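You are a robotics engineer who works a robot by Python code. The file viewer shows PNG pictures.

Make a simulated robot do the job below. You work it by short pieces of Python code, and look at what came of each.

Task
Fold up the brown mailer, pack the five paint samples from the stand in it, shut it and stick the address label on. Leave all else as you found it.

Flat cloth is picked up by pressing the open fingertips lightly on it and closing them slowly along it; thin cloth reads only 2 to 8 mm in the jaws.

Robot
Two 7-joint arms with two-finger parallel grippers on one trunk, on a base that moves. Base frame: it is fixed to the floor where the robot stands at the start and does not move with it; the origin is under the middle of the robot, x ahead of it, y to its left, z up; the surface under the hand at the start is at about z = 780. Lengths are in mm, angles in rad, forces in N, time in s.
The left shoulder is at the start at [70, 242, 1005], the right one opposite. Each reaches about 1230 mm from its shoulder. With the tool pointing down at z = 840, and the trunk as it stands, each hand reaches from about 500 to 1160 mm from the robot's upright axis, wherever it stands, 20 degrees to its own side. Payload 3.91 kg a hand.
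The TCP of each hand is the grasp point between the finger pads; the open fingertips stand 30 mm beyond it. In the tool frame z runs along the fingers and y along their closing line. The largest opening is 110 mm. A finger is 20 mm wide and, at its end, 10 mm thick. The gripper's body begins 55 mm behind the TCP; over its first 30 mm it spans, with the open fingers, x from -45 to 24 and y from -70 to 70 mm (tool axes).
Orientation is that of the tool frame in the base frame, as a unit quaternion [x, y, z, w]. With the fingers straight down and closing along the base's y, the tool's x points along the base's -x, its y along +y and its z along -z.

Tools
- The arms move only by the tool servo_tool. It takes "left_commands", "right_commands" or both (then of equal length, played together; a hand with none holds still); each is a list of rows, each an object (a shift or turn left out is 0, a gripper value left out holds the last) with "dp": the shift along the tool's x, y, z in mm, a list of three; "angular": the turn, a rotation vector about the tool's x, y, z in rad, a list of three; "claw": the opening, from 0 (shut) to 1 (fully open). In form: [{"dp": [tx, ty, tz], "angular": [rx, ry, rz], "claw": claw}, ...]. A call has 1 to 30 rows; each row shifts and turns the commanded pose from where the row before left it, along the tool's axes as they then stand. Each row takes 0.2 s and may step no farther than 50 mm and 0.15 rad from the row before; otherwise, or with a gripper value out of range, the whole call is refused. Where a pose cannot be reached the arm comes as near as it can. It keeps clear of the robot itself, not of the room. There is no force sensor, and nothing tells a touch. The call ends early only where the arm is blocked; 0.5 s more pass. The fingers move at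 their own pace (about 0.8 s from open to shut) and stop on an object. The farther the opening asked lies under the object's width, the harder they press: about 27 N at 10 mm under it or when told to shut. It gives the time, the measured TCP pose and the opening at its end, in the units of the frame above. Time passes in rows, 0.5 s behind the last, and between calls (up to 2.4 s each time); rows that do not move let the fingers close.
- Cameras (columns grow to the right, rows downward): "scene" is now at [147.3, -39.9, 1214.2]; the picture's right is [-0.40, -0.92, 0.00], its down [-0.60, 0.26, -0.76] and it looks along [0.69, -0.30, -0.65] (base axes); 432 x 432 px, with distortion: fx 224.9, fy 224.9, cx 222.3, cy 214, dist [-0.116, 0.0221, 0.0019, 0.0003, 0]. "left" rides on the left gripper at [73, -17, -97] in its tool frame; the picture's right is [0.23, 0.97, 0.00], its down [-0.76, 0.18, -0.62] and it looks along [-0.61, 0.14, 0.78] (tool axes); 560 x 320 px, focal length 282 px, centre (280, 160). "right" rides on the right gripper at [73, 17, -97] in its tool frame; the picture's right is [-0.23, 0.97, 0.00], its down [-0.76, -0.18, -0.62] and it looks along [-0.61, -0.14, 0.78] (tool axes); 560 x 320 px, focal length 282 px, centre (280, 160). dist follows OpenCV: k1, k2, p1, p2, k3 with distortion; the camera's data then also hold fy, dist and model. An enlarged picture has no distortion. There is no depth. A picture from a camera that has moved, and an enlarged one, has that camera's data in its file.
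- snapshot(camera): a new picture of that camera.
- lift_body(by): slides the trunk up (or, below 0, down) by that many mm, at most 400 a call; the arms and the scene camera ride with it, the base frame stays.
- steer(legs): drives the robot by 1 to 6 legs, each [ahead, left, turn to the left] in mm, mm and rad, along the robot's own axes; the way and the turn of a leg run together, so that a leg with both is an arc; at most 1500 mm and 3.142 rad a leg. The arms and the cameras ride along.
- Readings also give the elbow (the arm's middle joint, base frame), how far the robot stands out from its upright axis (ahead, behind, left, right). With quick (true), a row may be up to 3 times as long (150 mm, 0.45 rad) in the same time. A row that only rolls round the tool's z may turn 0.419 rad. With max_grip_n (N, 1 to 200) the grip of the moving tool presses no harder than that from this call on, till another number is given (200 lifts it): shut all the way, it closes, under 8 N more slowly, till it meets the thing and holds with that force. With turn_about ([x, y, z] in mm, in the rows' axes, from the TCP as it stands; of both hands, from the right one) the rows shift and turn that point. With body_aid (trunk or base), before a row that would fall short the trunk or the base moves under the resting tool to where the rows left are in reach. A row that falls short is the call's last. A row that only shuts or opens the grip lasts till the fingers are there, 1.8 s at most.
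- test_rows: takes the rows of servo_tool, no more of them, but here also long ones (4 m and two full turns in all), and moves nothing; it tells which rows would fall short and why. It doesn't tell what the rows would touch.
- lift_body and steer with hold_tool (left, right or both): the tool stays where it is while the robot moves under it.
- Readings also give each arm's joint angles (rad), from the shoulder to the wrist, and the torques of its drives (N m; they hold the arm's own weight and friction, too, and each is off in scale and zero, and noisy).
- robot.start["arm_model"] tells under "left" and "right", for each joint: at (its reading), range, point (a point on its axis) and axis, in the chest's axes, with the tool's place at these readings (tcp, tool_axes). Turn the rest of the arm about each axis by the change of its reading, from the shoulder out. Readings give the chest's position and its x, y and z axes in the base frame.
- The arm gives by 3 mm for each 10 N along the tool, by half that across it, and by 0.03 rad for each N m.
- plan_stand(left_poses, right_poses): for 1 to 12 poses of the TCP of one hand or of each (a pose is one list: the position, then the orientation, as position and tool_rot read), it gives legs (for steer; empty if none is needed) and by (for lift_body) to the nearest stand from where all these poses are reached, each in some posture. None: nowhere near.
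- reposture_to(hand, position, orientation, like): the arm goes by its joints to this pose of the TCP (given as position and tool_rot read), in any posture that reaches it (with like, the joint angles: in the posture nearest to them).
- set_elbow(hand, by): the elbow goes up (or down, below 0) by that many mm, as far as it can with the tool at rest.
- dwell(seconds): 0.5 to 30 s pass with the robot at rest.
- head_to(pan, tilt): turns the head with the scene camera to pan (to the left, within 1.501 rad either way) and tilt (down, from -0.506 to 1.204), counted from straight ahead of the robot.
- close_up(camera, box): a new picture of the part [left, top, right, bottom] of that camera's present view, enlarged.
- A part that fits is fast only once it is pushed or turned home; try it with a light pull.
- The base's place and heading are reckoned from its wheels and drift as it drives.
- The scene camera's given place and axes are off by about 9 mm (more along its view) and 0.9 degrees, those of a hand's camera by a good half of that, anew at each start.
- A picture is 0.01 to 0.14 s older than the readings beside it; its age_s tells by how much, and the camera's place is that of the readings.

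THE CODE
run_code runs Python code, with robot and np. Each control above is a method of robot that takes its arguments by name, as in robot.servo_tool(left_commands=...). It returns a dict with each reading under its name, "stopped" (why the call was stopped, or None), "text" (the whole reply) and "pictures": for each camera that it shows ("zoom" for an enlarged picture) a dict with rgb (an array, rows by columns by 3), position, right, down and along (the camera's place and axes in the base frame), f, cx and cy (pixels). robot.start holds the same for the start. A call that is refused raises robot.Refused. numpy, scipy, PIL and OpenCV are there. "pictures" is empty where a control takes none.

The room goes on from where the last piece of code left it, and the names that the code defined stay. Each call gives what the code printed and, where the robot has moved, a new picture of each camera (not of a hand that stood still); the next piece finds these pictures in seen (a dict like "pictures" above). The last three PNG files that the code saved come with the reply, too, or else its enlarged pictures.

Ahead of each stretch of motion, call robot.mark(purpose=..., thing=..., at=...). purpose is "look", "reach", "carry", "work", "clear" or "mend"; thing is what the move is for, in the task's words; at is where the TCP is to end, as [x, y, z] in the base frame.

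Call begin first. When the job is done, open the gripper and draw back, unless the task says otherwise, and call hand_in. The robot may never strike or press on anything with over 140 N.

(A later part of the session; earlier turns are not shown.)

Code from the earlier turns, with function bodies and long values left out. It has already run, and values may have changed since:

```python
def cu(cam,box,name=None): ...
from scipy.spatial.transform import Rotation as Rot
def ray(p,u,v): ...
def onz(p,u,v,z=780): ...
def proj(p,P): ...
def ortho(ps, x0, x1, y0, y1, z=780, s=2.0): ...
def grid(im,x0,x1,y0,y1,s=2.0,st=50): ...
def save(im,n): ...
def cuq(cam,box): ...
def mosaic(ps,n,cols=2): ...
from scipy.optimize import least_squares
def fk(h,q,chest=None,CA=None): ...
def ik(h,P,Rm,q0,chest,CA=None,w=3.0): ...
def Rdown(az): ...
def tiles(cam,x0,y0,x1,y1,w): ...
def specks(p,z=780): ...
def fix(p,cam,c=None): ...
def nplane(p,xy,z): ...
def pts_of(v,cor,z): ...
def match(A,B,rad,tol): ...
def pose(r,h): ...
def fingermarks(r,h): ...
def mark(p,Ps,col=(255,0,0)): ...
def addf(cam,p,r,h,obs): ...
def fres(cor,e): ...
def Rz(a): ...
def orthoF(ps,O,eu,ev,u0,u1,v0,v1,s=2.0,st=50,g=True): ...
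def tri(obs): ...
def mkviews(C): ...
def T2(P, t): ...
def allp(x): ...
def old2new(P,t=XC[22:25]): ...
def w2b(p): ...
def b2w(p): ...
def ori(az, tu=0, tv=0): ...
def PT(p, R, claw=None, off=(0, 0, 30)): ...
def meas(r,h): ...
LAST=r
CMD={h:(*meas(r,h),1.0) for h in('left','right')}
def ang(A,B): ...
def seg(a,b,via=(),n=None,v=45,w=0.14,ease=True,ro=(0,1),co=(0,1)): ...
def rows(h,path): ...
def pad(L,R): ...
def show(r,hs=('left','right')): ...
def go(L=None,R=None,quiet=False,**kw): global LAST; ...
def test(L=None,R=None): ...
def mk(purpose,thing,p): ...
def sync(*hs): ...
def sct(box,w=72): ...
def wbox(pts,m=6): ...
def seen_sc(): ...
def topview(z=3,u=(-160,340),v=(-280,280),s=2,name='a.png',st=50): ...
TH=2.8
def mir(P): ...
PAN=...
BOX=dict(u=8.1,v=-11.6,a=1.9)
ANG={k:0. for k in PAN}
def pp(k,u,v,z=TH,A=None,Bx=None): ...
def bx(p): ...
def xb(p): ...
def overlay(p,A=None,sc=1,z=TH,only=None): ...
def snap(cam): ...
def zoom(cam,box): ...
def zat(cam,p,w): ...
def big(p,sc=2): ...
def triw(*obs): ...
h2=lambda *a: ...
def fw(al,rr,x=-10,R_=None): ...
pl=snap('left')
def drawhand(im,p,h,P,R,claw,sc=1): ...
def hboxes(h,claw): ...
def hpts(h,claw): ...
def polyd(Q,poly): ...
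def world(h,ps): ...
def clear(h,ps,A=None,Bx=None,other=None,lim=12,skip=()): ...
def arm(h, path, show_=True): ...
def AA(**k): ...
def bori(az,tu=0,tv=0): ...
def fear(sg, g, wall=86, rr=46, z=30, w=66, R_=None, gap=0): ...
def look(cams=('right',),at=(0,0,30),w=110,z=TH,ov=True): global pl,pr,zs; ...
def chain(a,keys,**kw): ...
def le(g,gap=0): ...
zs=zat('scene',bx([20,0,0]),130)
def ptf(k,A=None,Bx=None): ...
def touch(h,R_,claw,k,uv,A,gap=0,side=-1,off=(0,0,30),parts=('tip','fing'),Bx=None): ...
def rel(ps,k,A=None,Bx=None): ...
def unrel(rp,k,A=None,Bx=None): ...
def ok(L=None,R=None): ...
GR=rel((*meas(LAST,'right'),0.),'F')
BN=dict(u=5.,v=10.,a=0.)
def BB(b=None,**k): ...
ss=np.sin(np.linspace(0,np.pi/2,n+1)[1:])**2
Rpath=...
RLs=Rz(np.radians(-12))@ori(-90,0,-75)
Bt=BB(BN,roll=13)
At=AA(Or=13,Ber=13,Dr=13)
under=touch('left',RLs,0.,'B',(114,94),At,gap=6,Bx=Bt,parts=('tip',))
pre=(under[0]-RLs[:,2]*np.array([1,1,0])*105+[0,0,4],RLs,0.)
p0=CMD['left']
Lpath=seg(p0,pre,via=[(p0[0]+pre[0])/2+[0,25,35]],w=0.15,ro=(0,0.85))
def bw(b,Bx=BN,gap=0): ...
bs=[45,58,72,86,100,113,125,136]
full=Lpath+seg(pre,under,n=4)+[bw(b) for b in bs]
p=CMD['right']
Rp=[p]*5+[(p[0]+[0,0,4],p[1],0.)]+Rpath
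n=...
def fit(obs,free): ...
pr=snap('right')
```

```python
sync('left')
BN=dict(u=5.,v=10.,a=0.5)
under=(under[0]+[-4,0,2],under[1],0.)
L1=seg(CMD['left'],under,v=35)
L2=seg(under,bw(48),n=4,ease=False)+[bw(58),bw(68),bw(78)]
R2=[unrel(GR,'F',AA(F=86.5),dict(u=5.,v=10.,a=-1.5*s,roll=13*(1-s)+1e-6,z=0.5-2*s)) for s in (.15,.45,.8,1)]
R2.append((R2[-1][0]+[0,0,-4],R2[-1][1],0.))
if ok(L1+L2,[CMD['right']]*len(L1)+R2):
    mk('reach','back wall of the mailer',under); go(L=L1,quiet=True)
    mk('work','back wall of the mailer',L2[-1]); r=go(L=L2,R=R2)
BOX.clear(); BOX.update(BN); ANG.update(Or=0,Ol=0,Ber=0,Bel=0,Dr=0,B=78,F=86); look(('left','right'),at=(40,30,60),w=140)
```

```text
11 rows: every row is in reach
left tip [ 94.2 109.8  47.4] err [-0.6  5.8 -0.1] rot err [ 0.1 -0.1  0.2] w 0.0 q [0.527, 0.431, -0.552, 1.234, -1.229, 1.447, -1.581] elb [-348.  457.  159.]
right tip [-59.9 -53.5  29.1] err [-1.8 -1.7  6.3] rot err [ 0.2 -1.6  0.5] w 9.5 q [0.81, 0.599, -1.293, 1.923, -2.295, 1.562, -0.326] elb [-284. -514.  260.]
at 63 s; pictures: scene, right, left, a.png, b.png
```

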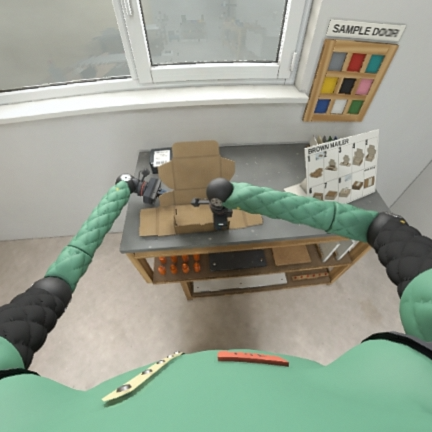

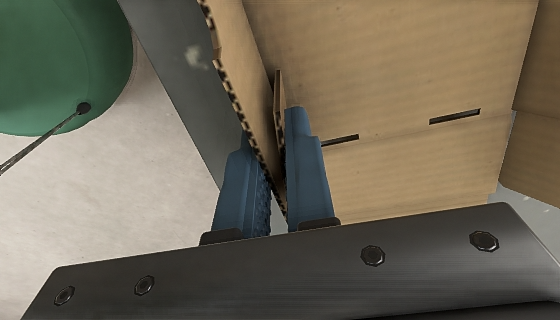

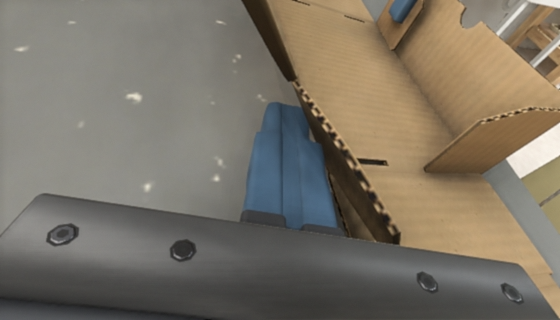

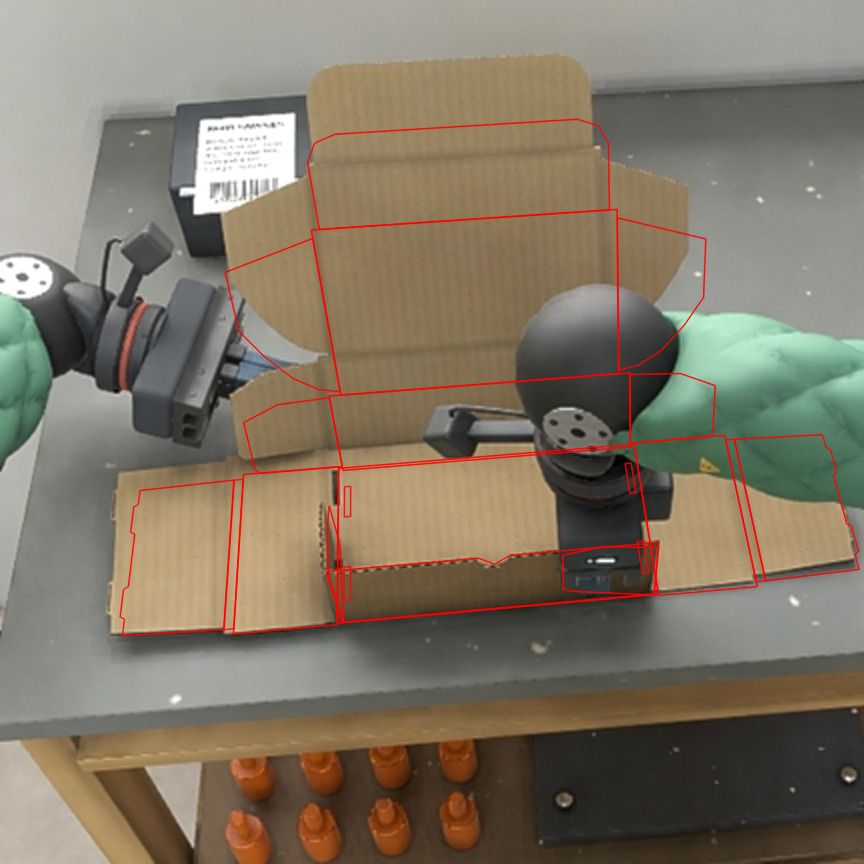

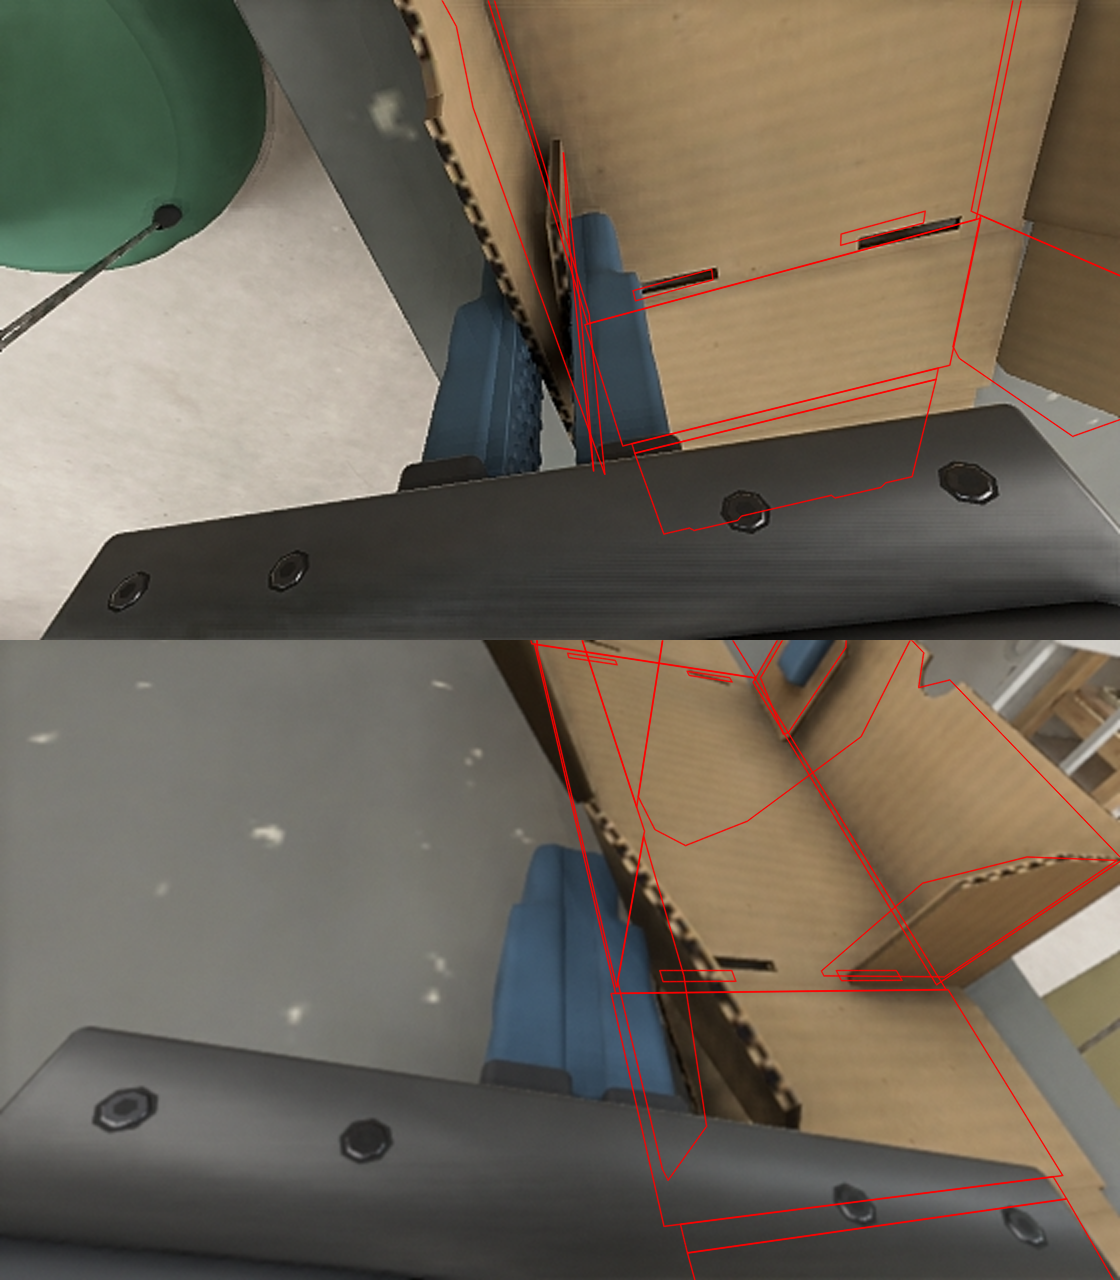

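```python
def ptf(k,A=None,Bx=None):
    A=ANG if A is None else A; Bx=BOX if Bx is None else Bx
    par,h,_=PAN[k]
    if par is None:
        Ra=Rz(np.radians(Bx['a'])); ro=Bx.get('roll',0.); piv=np.array([0,-108. if ro>0 else 108.,0])
        Rr_=Rot.from_rotvec([np.radians(ro),0,0]).as_matrix(); Rp_=Rot.from_rotvec([0,-np.radians(Bx.get('pitch',0.)),0]).as_matrix(); pv=np.array([-66.5,0,0])
        return Ra@Rr_@Rp_,np.array([Bx['u'],Bx['v'],Bx.get('z',0.)])+Ra@(piv-Rr_@piv+Rr_@(pv-Rp_@pv))
    R,t=ptf(par,A,Bx); p=np.array([*h[0],TH/2]); Ri=Rot.from_rotvec(np.radians(A.get(k,0))*np.array([*h[1],0])).as_matrix()
    return R@Ri,R@(p-Ri@p)+t
def fit(obs,free):
    BK=('u','v','a','z','roll','pitch')
    def unpack(x):
        A=dict(ANG);Bx=dict(BOX)
        for k,val in zip(free,x):
            if k in BK: Bx[k]=float(val)
            else: A[k]=float(val)
        return A,Bx
    x0=np.array([BOX.get(k,0) if k in BK else ANG[k] for k in free],float)
    def f(x):
        A,Bx=unpack(x); o=[]
        for p,k,c,px in obs:
            X=w2b(pp(k,*c,A=A,Bx=Bx)); o.append((proj(p,X)[0]-px)*((X-p['position'])@p['along'])/p['f'])
        return np.r_[np.concatenate(o),(x-x0)*0.003]
    s=least_squares(f,x0); A,Bx=unpack(s.x); ANG.update(A); BOX.update(Bx)
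    print({k:round(float(v),1) for k,v in zip(free,s.x)},'res',s.fun[:-len(free)].round(1))
hb=lambda x,y:(x/2,(y-640)/2)
BOX['roll']=0.5
fit([(zs,'Ol',(-67.5,176,TH),h2(224,633)),(zs,'Ol',(67.5,176,TH),h2(224,460)),(zs,'F',(-134,105,TH),h2(328,571)),(zs,'L',(262,97,TH),h2(307,164)),(zs,'L',(262,-97,TH),h2(601,147)),(zs,'B',(133,105,TH),h2(322,356)),(zs,'Bel',(116,166.5,TH),h2(229,392)),
 (pr,'base',(48.5,-99.3,TH),h2(960,217)),(pr,'base',(-21.5,-99.3,TH),h2(717,269)),(pr,'base',(66,-105,TH),h2(1026,220)),(pl,'base',(21.5,103.7,TH),hb(776,970)),(pl,'B',(133,105,TH),hb(590,802)),(pl,'Bel',(116,166.5,TH),hb(802,1105)),(pl,'F',(-134,-10,TH),hb(911,640))][:-1],['u','v','a','roll','pitch','B','L','Bel','F','Ol'])
print(clear('left',(*meas(LAST,'left'),0.)))
p,R_=meas(LAST,'left'); Rw,tw=ptf('B'); print([ (Rw.T@(p+R_@o-tw)).round(1) for o in ([10,10,30],[-10,10,30],[10,-10,30],[-10,-10,30])])
print(LAST['text'])
```

```text
{'u': 4.8, 'v': 15.8, 'a': 1.9, 'roll': 1.8, 'pitch': 8.4, 'B': 46.8, 'L': -0.5, 'Bel': 12.6, 'F': 93.5, 'Ol': -1.1} res [ 0.3  1.1  1.1 -1.4 -4.1  0.1  0.7  2.1 -2.1  3.1 -3.1  2.3  0.6  1.5  1.6  0.1  1.2 -0.8  0.9  0.2  2.  -2.4 -1.8 -4.1 -2.1 -2.9]
{'B': ('tip', -1.4), 'Bel': ('fing', -1.3), 'Il': ('body', 3.9)}
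[array([100.6,  92.5,   3.8]), array([85.4, 96.9, -8.3]), array([111.9,  87.8, -12.1]), array([ 96.6,  92.2, -24.2])]
t: 62.9
left_position: [621.7, -98.3, 835.2]
left_tool_rot: [-0.448, 0.655, -0.344, -0.501]
left_width: 0.0
left_joint angles: [0.527, 0.431, -0.552, 1.234, -1.229, 1.447, -1.581]
left_joint torques: [42.62, 5.24, 7.43, 17.78, 2.33, 0.77, 0.09]
left_elbow: [232.1, 289.5, 938.6]
right_position: [429.8, -261.0, 839.0]
right_tool_rot: [0.77, 0.636, 0.033, 0.031]
right_width: 9.5
right_joint angles: [0.81, 0.599, -1.293, 1.923, -2.295, 1.562, -0.326]
right_joint torques: [28.1, 6.09, 10.35, 2.33, -0.44, -1.42, 0.29]
right_elbow: [135.8, -678.3, 1040.3]
left joints allow a turn about the tool's z of: [1.396, -5.411]
right joints allow a turn about the tool's z of: [3.84, -2.967]
trunk travel left (down, up): [-800.0, 140.0]
robot x, y, heading: [-188.8, -97.8, -0.17]
stands out: [884.0, 270.0, 546.0, 603.0]
chest position: [-179.6, -98.8, 1354.0]
chest axes: [[0.9855, -0.1693, -0.0077], [0.1693, 0.9856, -0.0008], [0.0078, -0.0005, 1.0]]
head pan, tilt: [-0.101, 0.901]
at 63 s; pictures: none, as the robot has not moved
```

```python
GR2=rel((*meas(LAST,'right'),0.),'F'); print(GR2[0],GR[0])
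sync('left')
BN=dict(u=4.8,v=15.,a=1.5)
def bw(b,s=116,gap=0): return touch('left',RLs,0.,'B',(s,94),AA(B=b,Bel=0),gap=gap,Bx=BN,parts=('tip',))
def rtilt(df,p0):  # turn the held front wall about its crease by df degrees (inward +)
    R0,t0=ptf('base',None,BN); piv=R0@[-66.5,0,1.4]+t0; Q=Rot.from_rotvec(np.radians(df)*R0[:,1]).as_matrix()
    return (Q@(p0[0]-piv)+piv,Q@p0[1],0.)
R0p=CMD['right']
Lp=[bw(82,110),bw(90,112),bw(98,115),bw(106,117)]
Rp=[rtilt(d,R0p) for d in (4,7.5,7.5,7.5)]
print([(p[0]+p[1][:,2]*30).round() for p in [CMD['left']]+Lp])
if ok(Lp,Rp):
    mk('work','back wall of the mailer',Lp[-1]); r=go(L=Lp,R=Rp)
BOX.clear(); BOX.update(BN); ANG.update(Ol=0,Bel=0,L=0,B=104,F=92); look(('left','right'),at=(40,30,60),w=140)
```

```text
[-122.84  -65.48    3.35] [-123.05  -63.75    7.14]
[array([ 94., 110.,  47.]), array([ 87., 111.,  43.]), array([ 80., 111.,  47.]), array([ 73., 111.,  52.]), array([ 67., 111.,  54.])]
4 rows: every row is in reach
left tip [ 67.9 108.   54.5] err [ 1.2 -2.7  0.6] rot err [ 0.1 -0.2  0.2] w 0.0 q [0.48, 0.461, -0.546, 1.328, -1.225, 1.421, -1.546] elb [-372.  468.  154.]
right tip [-56.5 -51.6  28. ] err [-1.1  0.2  5.6] rot err [-0.  -1.5  0.7] w 9.4 q [0.827, 0.569, -1.278, 1.854, -2.164, 1.613, -0.372] elb [-277. -502.  264.]
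at 64 s; pictures: scene, right, left, a.png, b.png
```

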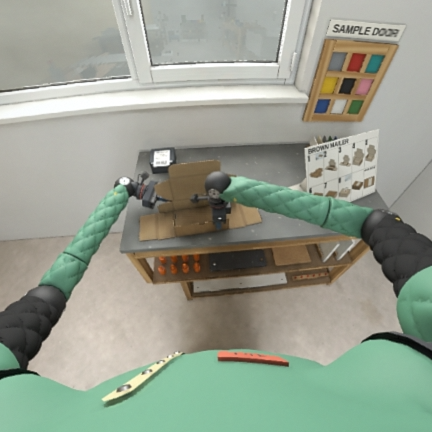

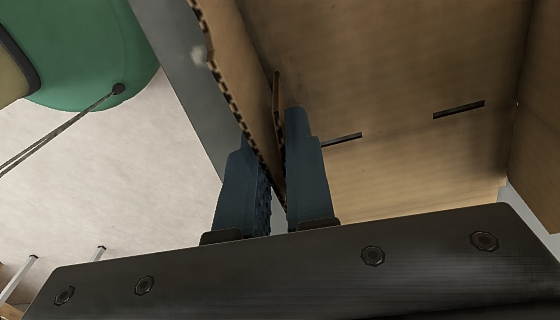

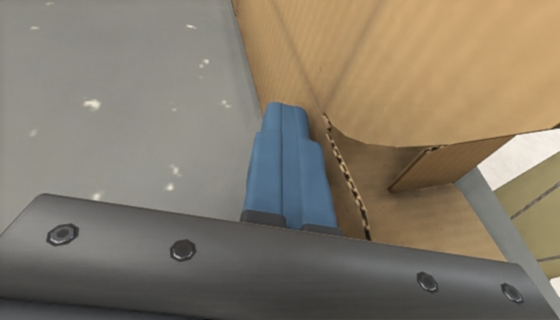

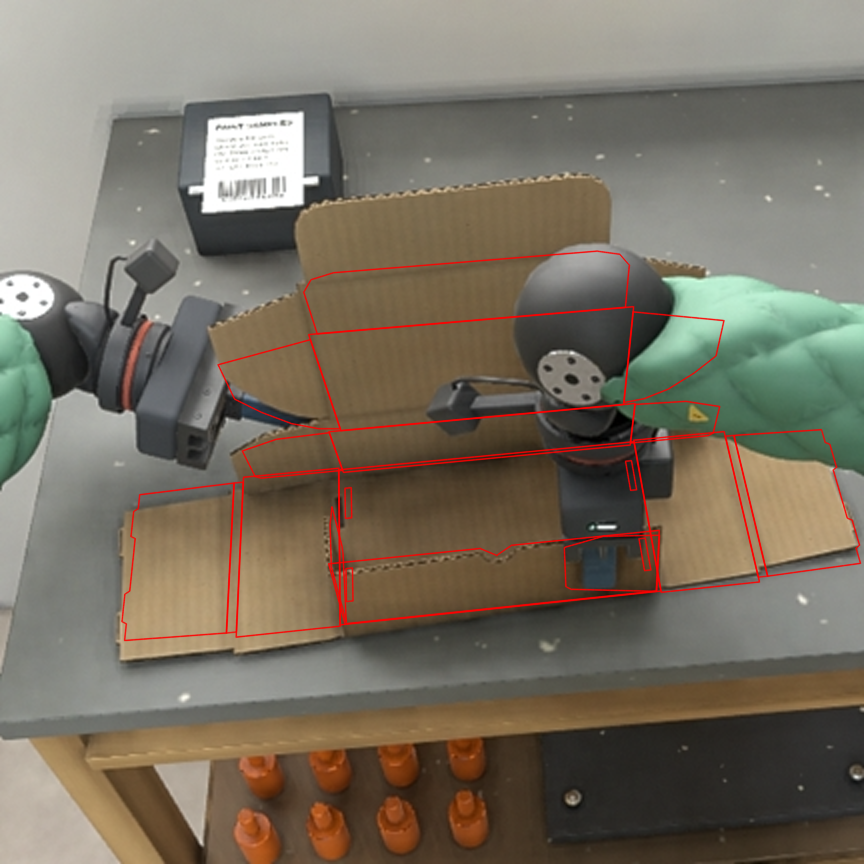

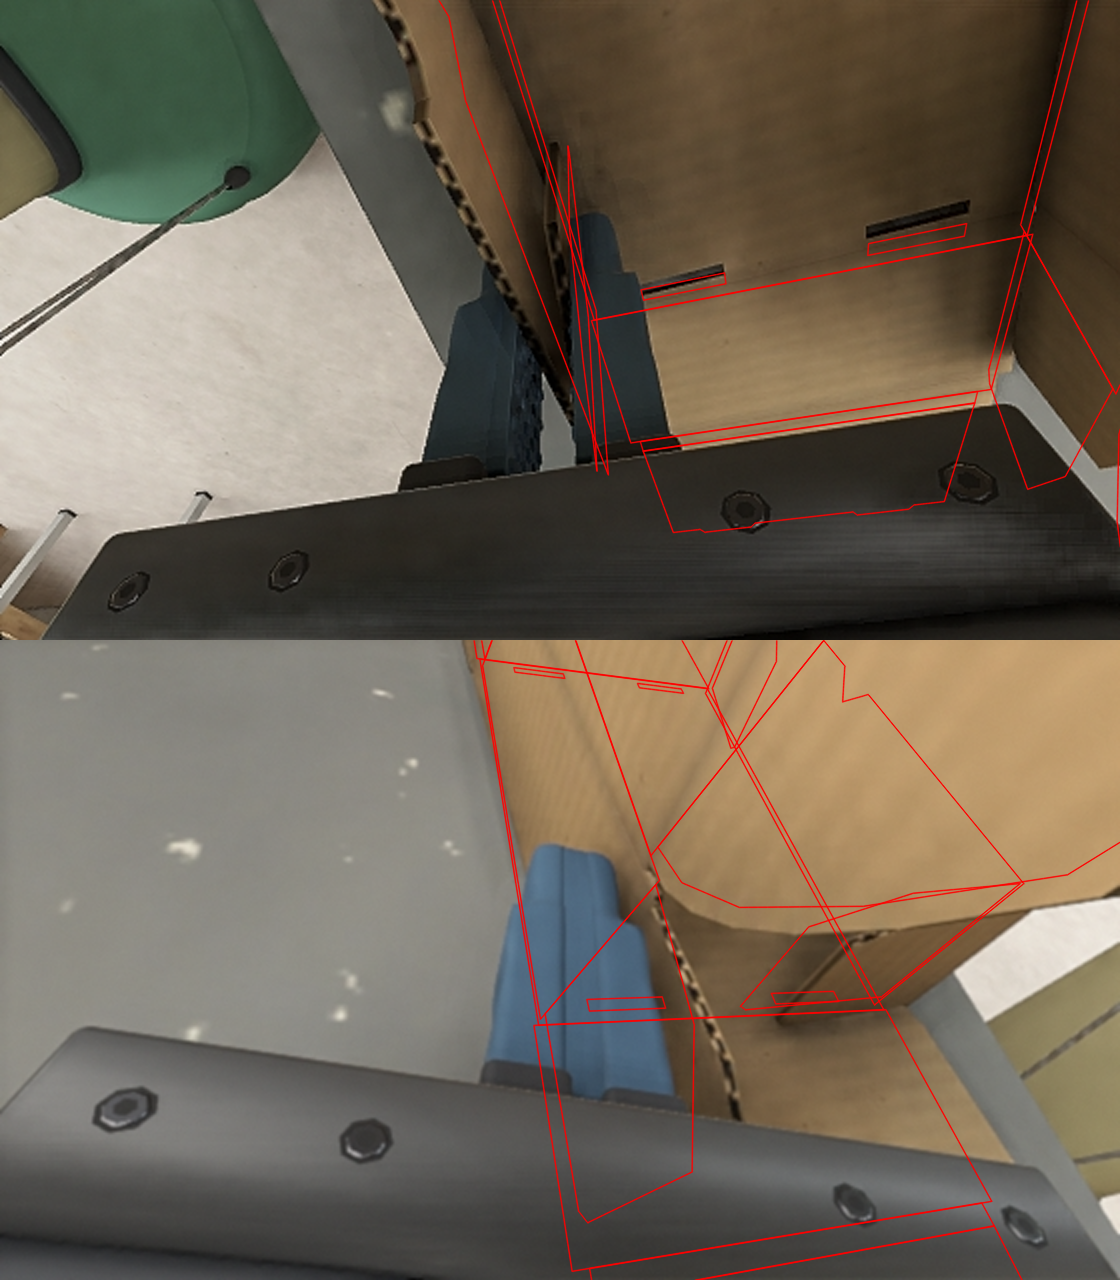

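```python
BOX.update(pitch=1.,roll=0.2)
fit([(zs,'Ol',(-67.5,176,TH),h2(235,652)),(zs,'Il',(-61,248.5,TH),h2(120,659)),(zs,'F',(-134,105,TH),h2(334,572)),(zs,'L',(262,97,0),h2(299,283)),(zs,'Dl',(236,155.5,0),h2(209,325)),(zs,'Bel',(116,166.5,0),h2(231,456)),(zs,'Ir',(-61,-248.5,TH),h2(857,547)),
 (pr,'base',(48.5,-99.3,TH),h2(970,201)),(pr,'base',(-21.5,-99.3,TH),h2(723,264)),(pl,'B',(133,105,0),hb(645,866)),(pl,'Bel',(116,166.5,0),hb(738,1120))],['u','v','a','roll','pitch','B','L','Bel','F'])
p,R_=meas(LAST,'left'); Rw,tw=ptf('B'); print([ (Rw.T@(p+R_@o-tw)).round(1) for o in ([10,10,30],[-10,10,30],[10,-10,30],[-10,-10,30])])
print(rel((*meas(LAST,'right'),0.),'F'))
```

```text
{'u': 0.4, 'v': 17.2, 'a': 5.0, 'roll': 1.3, 'pitch': 0.5, 'B': 88.9, 'L': 4.9, 'Bel': 9.4, 'F': 93.1} res [ 1.2 -0.3  1.1  0.5 -0.7  0.1  2.7  0.5  2.  -0.9  1.6 -1.6  0.3  4.   2.3  2.1  2.3  1.9 -1.   0.8  4.6  9.8]
[array([123.3,  86.3,   3.2]), array([103.9,  90.9,   1.4]), array([123.7,  80.5, -16. ]), array([104.3,  85.1, -17.7])]
(array([-122.28,  -62.41,    3.85]), array([[ 0.02, -0.01,  1.  ],
       [ 0.99, -0.11, -0.02],
       [ 0.11,  0.99,  0.  ]]), 0.0)
at 64 s; pictures: none, as the robot has not moved
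```

```python
sync('left')
BN=dict(u=0.4,v=17.2,a=5.0)
def bw(b,s=113,gap=0,Bx=None): return touch('left',RLs,0.,'B',(s,88),AA(B=b,Bel=0),gap=gap,Bx=Bx or BN,parts=('tip',))
def ryaw(d,p0):
    piv=p0[0]+p0[1][:,2]*15; Q=Rz(np.radians(d)); return (Q@(p0[0]-piv)+piv,Q@p0[1],0.)
R0p=CMD['right']; R0p=(R0p[0]+[0,0,-1.5],R0p[1],0.)
bs=(100,109,118,127,134,138)
Lp=[bw(b) for b in bs]
Rp=[ryaw(y,rtilt(d,R0p)) for d,y in zip((-2,-8,-14,-19,-21,-21),(-1,-2,-3,-3,-3,-3))]
print([(p[0]+p[1][:,2]*30).round() for p in [CMD['left']]+Lp])
for b,p in zip(bs,Rp): print(b,clear('right',p,AA(B=b,L=0),BN,skip=('F','Fer')))
if ok(Lp,Rp):
    mk('work','back wall of the mailer',Lp[-1]); r=go(L=Lp,R=Rp)
BOX.clear(); BOX.update(BN); ANG.update(Ol=0,Bel=0,L=-10,B=134,F=72); look(('left','right'),at=(0,30,60),w=140)
```

```text
[array([ 68., 108.,  54.]), array([ 62., 111.,  50.]), array([ 55., 110.,  50.]), array([ 49., 110.,  49.]), array([ 42., 109.,  48.]), array([ 36., 109.,  45.]), array([ 33., 108.,  44.])]
100 {}
109 {'T': ('wrist', 9.5)}
118 {'L': ('body', 10.2), 'T': ('wrist', -0.2)}
127 {'L': ('body', -1.2), 'T': ('cam', -1.4), 'Dr': ('body', 3.7)}
134 {'L': ('rail', -1.3), 'T': ('wrist', -1.3), 'Dr': ('body', -1.3)}
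138 {'L': ('rail', -1.4), 'T': ('body', -1.2), 'Dr': ('body', -0.3)}
6 rows: every row is in reach
left tip [ 34.  108.3  45.8] err [ 0.8 -0.2  2.2] rot err [ 0.1  0.2 -0.2] w 0.0 q [0.422, 0.489, -0.543, 1.398, -1.222, 1.398, -1.539] elb [-398.  486.  145.]
right tip [-65.9 -51.7  27.6] err [-2.6  0.7  6.4] rot err [ 0.1 -0.3  1.6] w 10.5 q [0.773, 0.634, -1.332, 2.011, -2.538, 1.48, -0.216] elb [-306. -531.  253.]
at 66 s; pictures: scene, right, left, a.png, b.png
```

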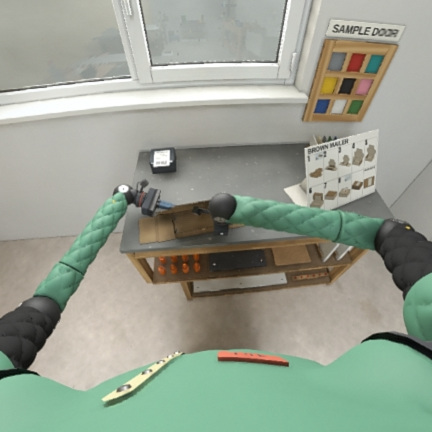

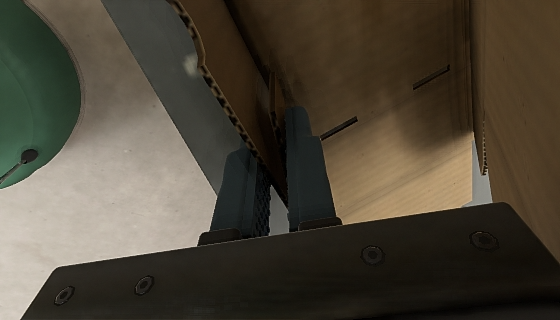

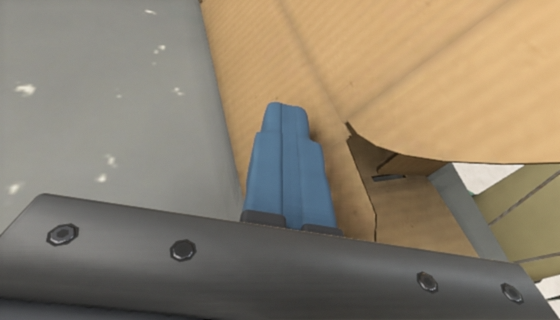

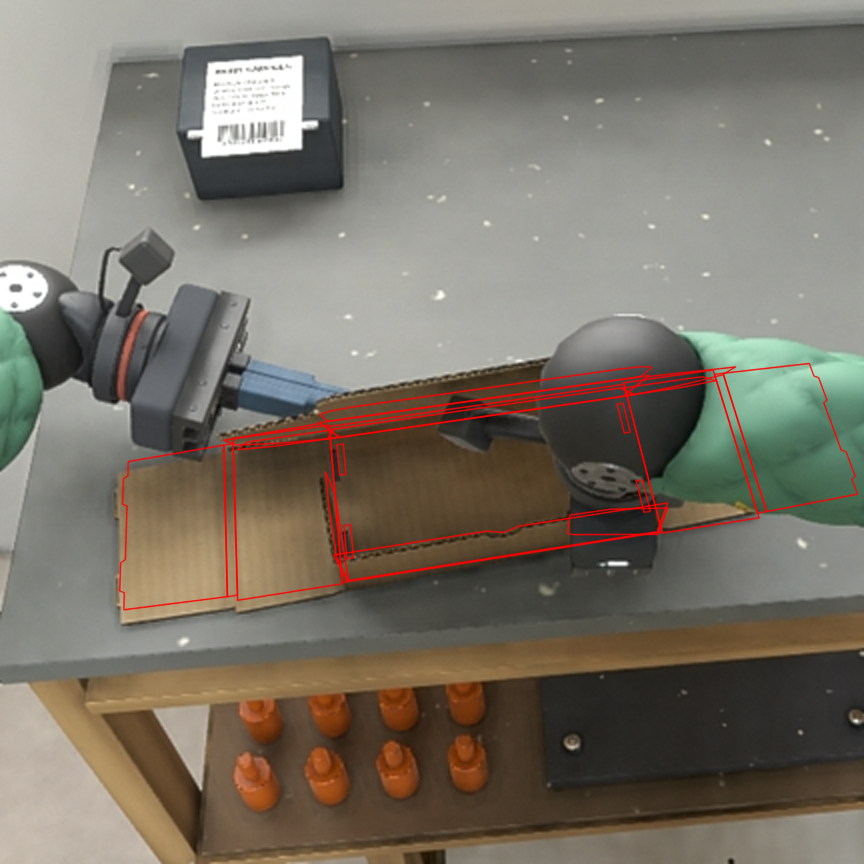

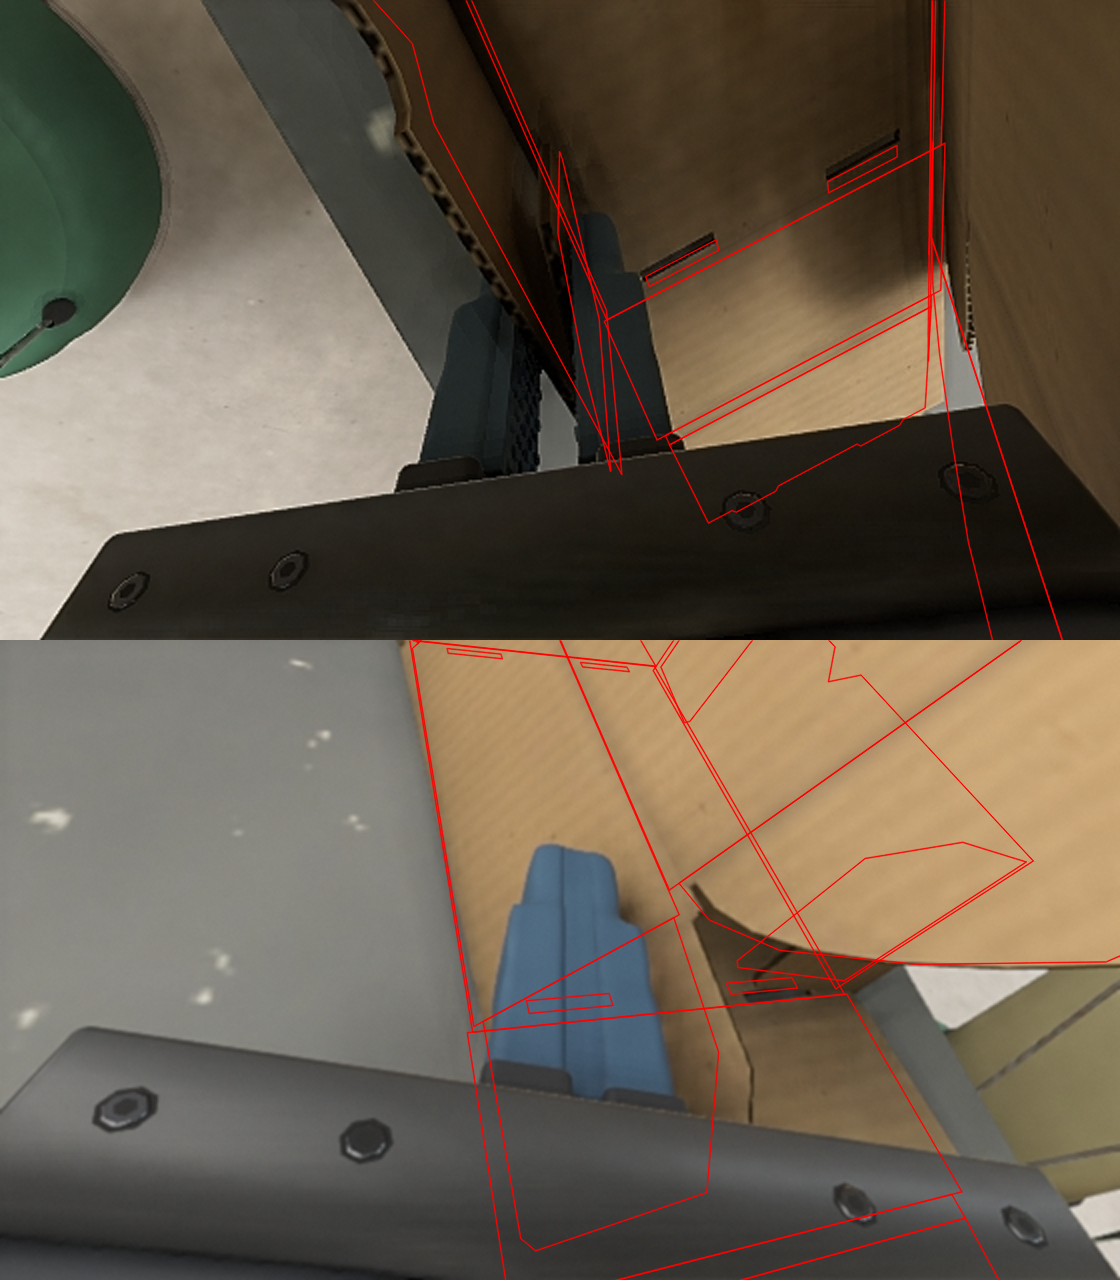

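```python
fit([(zs,'Ol',(-67.5,176,TH),h2(237,611)),(zs,'Il',(-61,248.5,TH),h2(120,622)),(zs,'Dl',(236,155.5,0),h2(221,435)),(pr,'base',(48.5,-99.3,TH),h2(899,130)),(pr,'base',(-21.5,-99.3,TH),h2(713,233)),(pl,'B',(133,105,0),hb(697,915)),(pl,'Bel',(129,141,0),hb(750,1070))],['u','v','a','B','L','Bel'])
BN=dict(u=BOX['u'],v=BOX['v'],a=BOX['a'])
p,R_=meas(LAST,'left'); Rw,tw=ptf('B'); print([ (Rw.T@(p+R_@o-tw)).round(1) for o in ([10,10,30],[-10,10,30])])
def bw2(b,e,s=116): 
    return touch('left',Rz(np.radians(-10))@ori(-90,0,-(90-e)),0.,'B',(s,88),AA(B=b,Bel=0),Bx=BN,parts=('tip',))
Lp=[bw2(b,e) for b,e in ((136,22),(141,29),(146,36),(150,42),(153,46))]
for ps,b in zip(Lp,(136,141,146,150,153)): print((ps[0]+ps[1][:,2]*30).round(),clear('left',ps,AA(B=b,L=-(b-122),Bel=-(b-136)*2),BN,other=CMD['right']))
if ok(Lp):
    mk('work','back wall of the mailer',Lp[-1]); r=go(L=Lp)
ANG.update(B=150,L=-27,Bel=-25,Ber=-25); look(('left','right'),at=(0,30,60),w=140)
```

```text
{'u': -2.2, 'v': 20.2, 'a': 6.6, 'B': 132.3, 'L': -10.5, 'Bel': 9.0} res [-0.6 -0.5  0.9  0.4 -1.6  0.3 -0.3  0.8  1.  -0.  -0.2  0.7  0.3 -1.2]
[array([126.3,  84.1, -12.7]), array([111. ,  89.1,  -0.9])]
[ 27. 112.  46.] {'B': ('tip', 0.0), 'L': ('tip', 10.7), 'Bel': ('tip', 4.6)}
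[ 23. 112.  43.] {'B': ('tip', 0.0), 'L': ('tip', 10.5), 'Bel': ('tip', 5.0)}
[ 19. 111.  40.] {'B': ('tip', 0.0), 'L': ('tip', 10.1), 'Bel': ('tip', 5.0)}
[ 16. 111.  37.] {'B': ('tip', 0.0), 'L': ('tip', 9.6), 'Bel': ('tip', 5.1)}
[ 14. 111.  34.] {'B': ('tip', 0.0), 'L': ('tip', 9.3), 'Bel': ('tip', 5.0)}
5 rows: every row is in reach
left tip [ 17.  111.4  37.9] err [2.9 0.9 3.9] rot err [-0.2 -0.2  0. ] w 0.0 q [0.504, 0.616, -0.73, 1.649, -1.667, 1.311, -1.182] elb [-379.  538.  191.]
right tip [-66.5 -53.1  26.9] err [-3.3 -0.7  5.7] rot err [ 0.1 -0.5  1.4] w 11.8 q [0.773, 0.634, -1.333, 2.012, -2.543, 1.48, -0.215] elb [-308. -528.  252.]
at 67 s; pictures: scene, left, a.png, b.png
```

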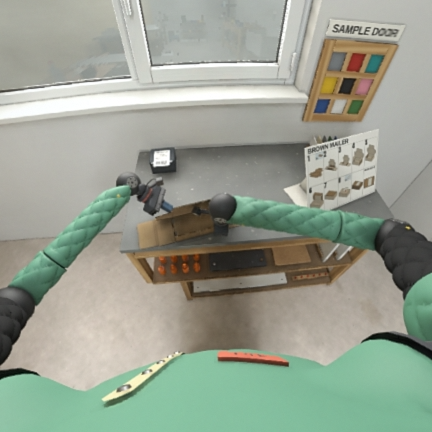

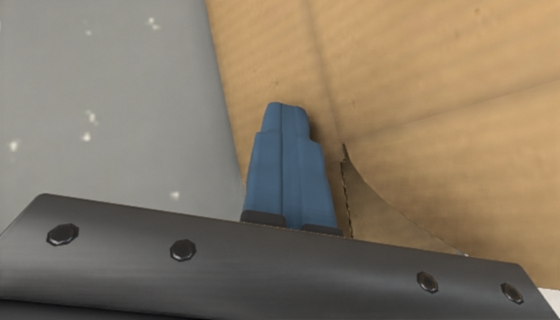

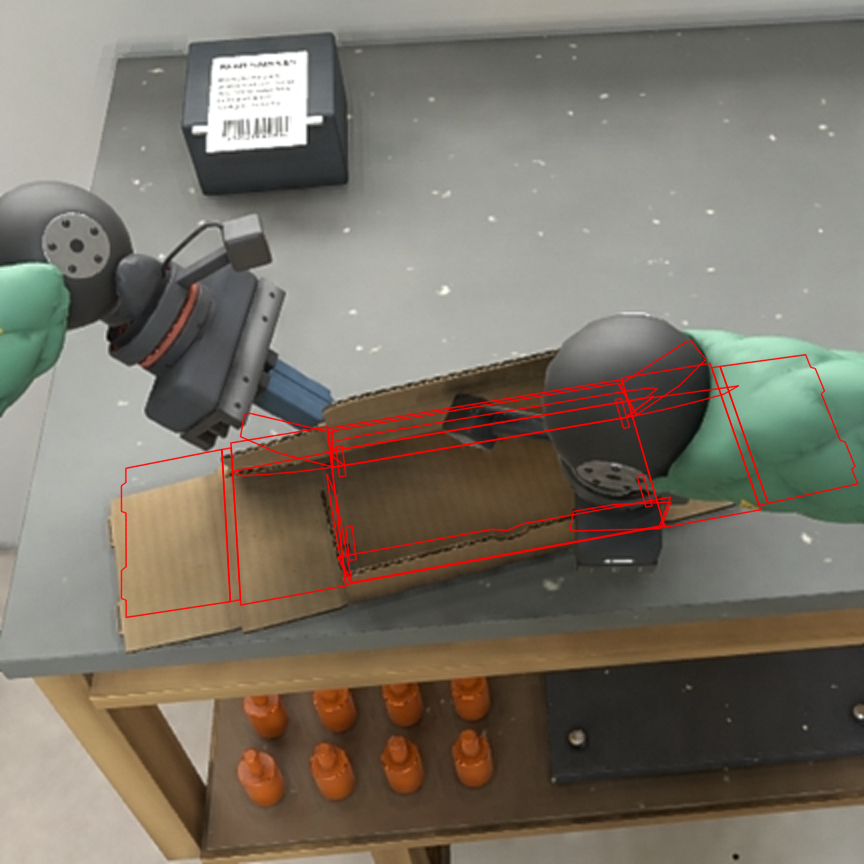

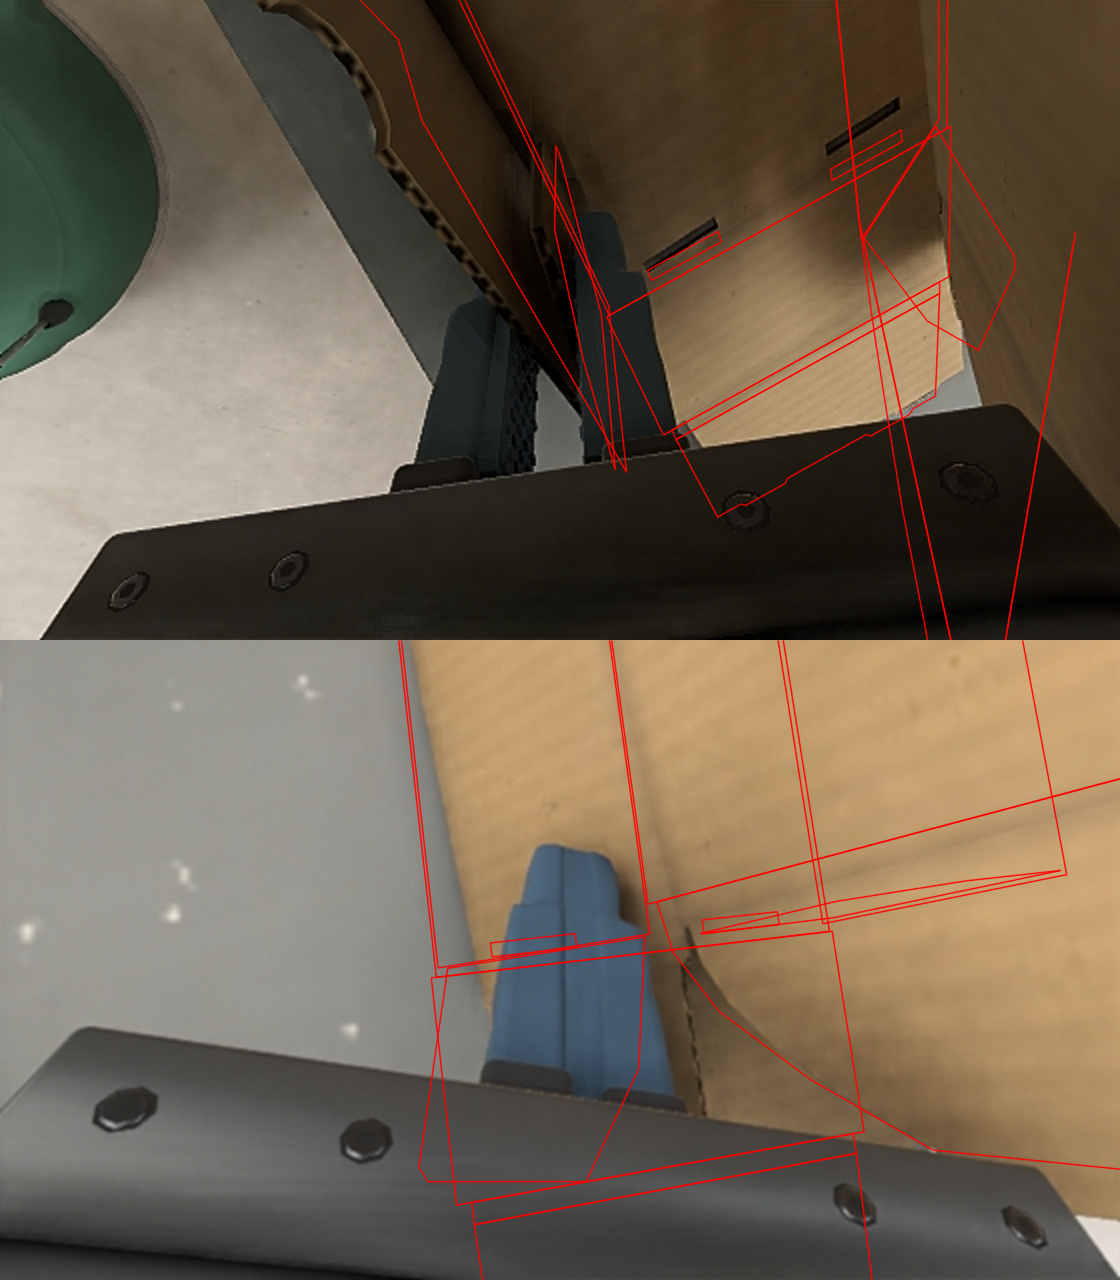

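```python
ANG.update(B=140,L=-17,Bel=0)
fit([(zs,'Ol',(-67.5,176,TH),h2(243,631)),(zs,'Il',(-61,248.5,TH),h2(126,651)),(zs,'Dl',(236,155.5,0),h2(222,458)),(pr,'base',(48.5,-99.3,TH),h2(898,98)),(pr,'base',(-21.5,-99.3,TH),h2(714,219)),(pl,'B',(133,105,0),hb(686,962))],['u','v','a','B','L'])
BN=dict(u=BOX['u'],v=BOX['v'],a=BOX['a'])
sync('left')
def bw3(b,e,v,Bx,s=112,gap=0,yaw=-10): return touch('left',Rz(np.radians(yaw))@ori(-90,0,-(90-e)),0.,'B',(s,v),AA(B=b,Bel=0),Bx=Bx,parts=('tip',),gap=gap)
Bm=dict(u=BN['u']+5,v=BN['v']-3,a=BN['a']-4)
Lp=[bw3(132,41,88,BN),bw3(120,35,88,BN),bw3(105,29,88,BN),bw3(90,24,88,Bm),bw3(76,20,88,Bm),bw3(64,20,90,Bm),bw3(60,20,94,Bm,gap=10)]
R0p=CMD['right']
Rp=[ryaw(y,rtilt(d,R0p)) for d,y in zip((0,2,6,10,12,12,12),(0,0,0,0,0,0,0))]
Rp=[(p[0]+[0,0,dz],p[1],0.) for p,dz in zip(Rp,(0,0,1,2,3,4,4))]
if ok(Lp,Rp):
    mk('clear','back wall of the mailer',Lp[-1]); r=go(L=Lp,R=Rp)
BOX.update(Bm); ANG.update(B=66,L=-3,Bel=0,Ber=0,F=84); look(('left','right'),at=(30,30,70),w=140)
```

```text
{'u': -9.7, 'v': 25.4, 'a': 10.9, 'B': 135.2, 'L': -14.4} res [-0.9  0.4 -0.6  0.6 -1.5  0.3  1.   1.2  0.8  0.  -0.3 -1.9]
7 rows: every row is in reach
left tip [ 90.5 126.8  24.4] err [-3.3 -2.3 -4.2] rot err [ 0.2  0.6 -0.4] w 0.0 q [0.515, 0.466, -0.572, 1.253, -1.281, 1.414, -1.564] elb [-355.  472.  162.]
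right tip [-58.  -50.6  27.4] err [0.9 1.4 2.4] rot err [-0.1 -0.9  0.6] w 9.2 q [0.812, 0.585, -1.306, 1.923, -2.334, 1.585, -0.267] elb [-284. -507.  259.]
at 69 s; pictures: scene, right, left, a.png, b.png
```

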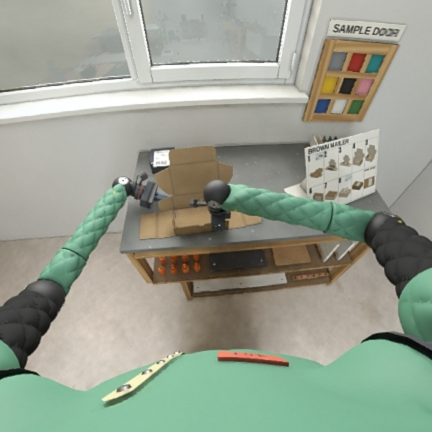

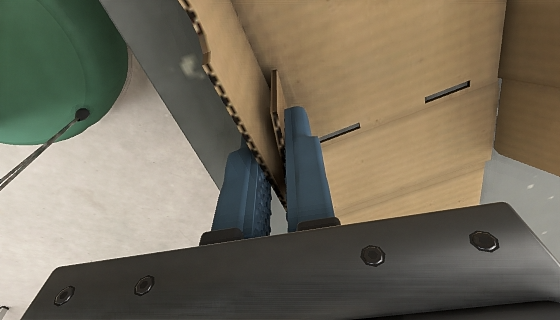

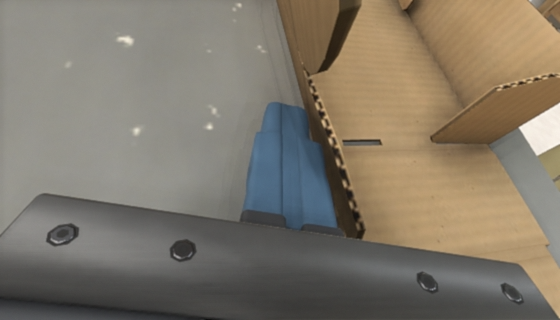

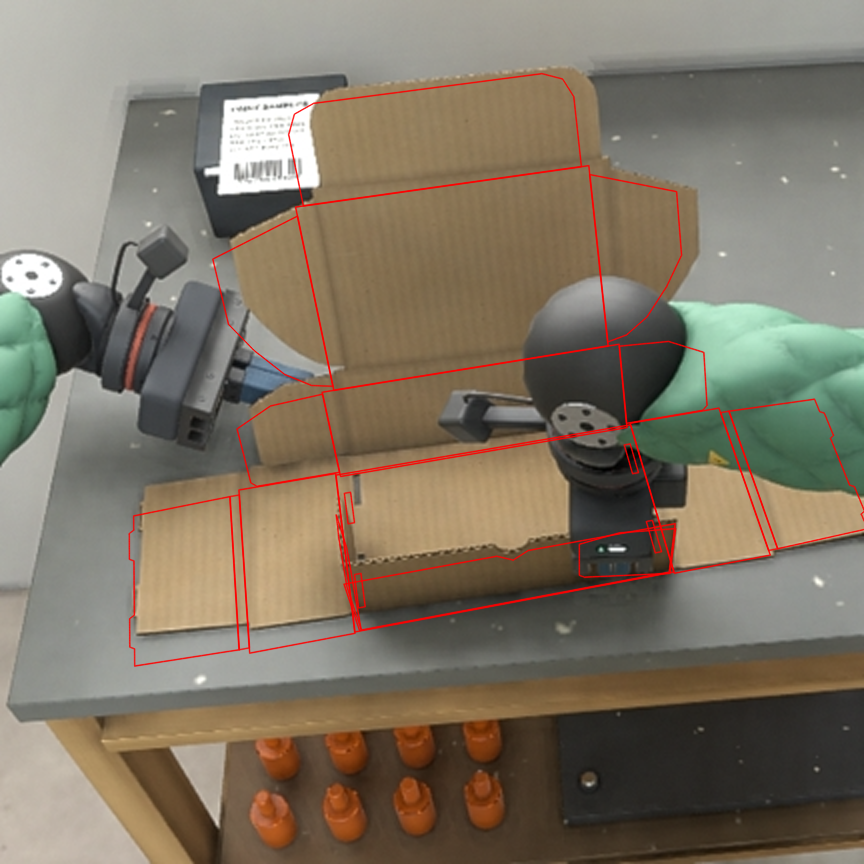

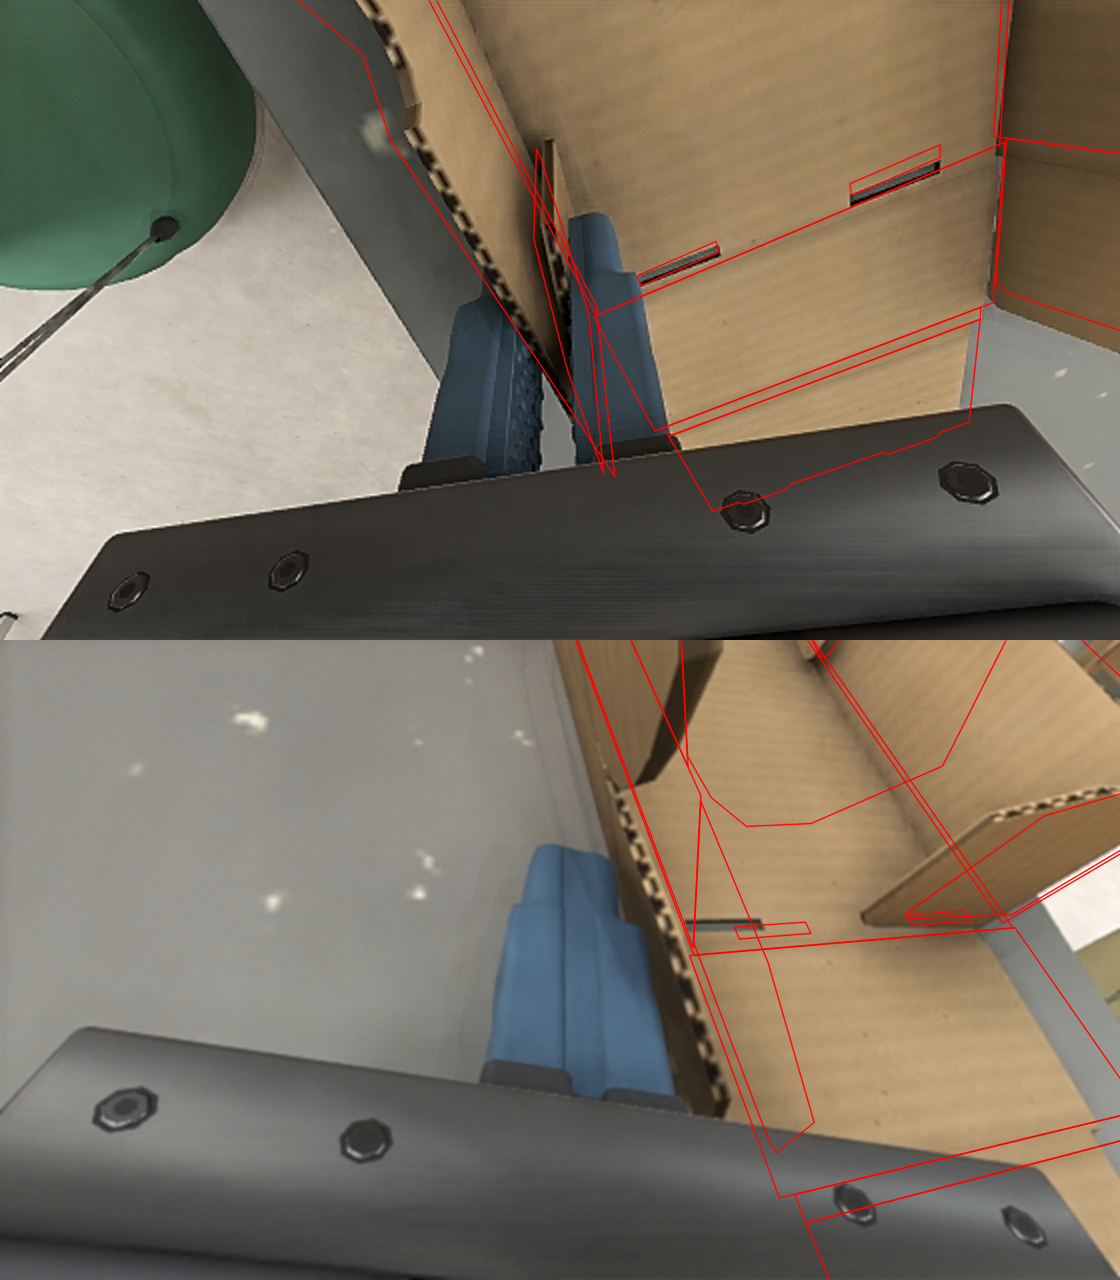

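```python
BOX.update(roll=0.3,pitch=0.)
fit([(zs,'Ol',(-67.5,176,TH),h2(248,627)),(zs,'Il',(-61,248.5,TH),h2(137,632)),(zs,'Il',(60.5,248.5,TH),h2(145,487)),(zs,'F',(-134,105,TH),h2(353,563)),(zs,'Dl',(236,155.5,TH),h2(230,241)),(zs,'Dr',(236,-155.5,TH),h2(698,188)),(zs,'Bel',(116,166.5,TH),h2(249,419)),
 (pr,'base',(48.5,-99.3,TH),h2(939,161)),(pr,'base',(-21.5,-99.3,TH),h2(719,245)),(pl,'base',(21.5,99.3,TH),hb(759,920)),(pl,'Bel',(116,166.5,TH),hb(731,1098)),(pl,'B',(133,105,0),hb(610,790)),(pl,'Fel',(-117,166.5,0),hb(992,820))],['u','v','a','roll','B','L','Bel','F','Fel'])
print(clear('left',(*meas(LAST,'left'),0.)))
```

```text
{'u': 4.0, 'v': 19.3, 'a': 3.5, 'roll': -0.0, 'B': 66.5, 'L': -2.8, 'Bel': 6.3, 'F': 84.7, 'Fel': 88.3} res [ 0.4  1.  -0.7  2.2  0.2  0.9 -7.1  0.4  0.6 -1.1 -2.3  2.1  0.2 -5.1  2.8 -0.   2.  -0.1  1.1 -3.1  2.6 -4.2 -0.  -5.5  1.  -1.4]
{'B': ('tip', 0.8), 'Bel': ('fing', 1.2), 'Dl': ('cam', 10.0)}
at 69 s; pictures: none, as the robot has not moved
```

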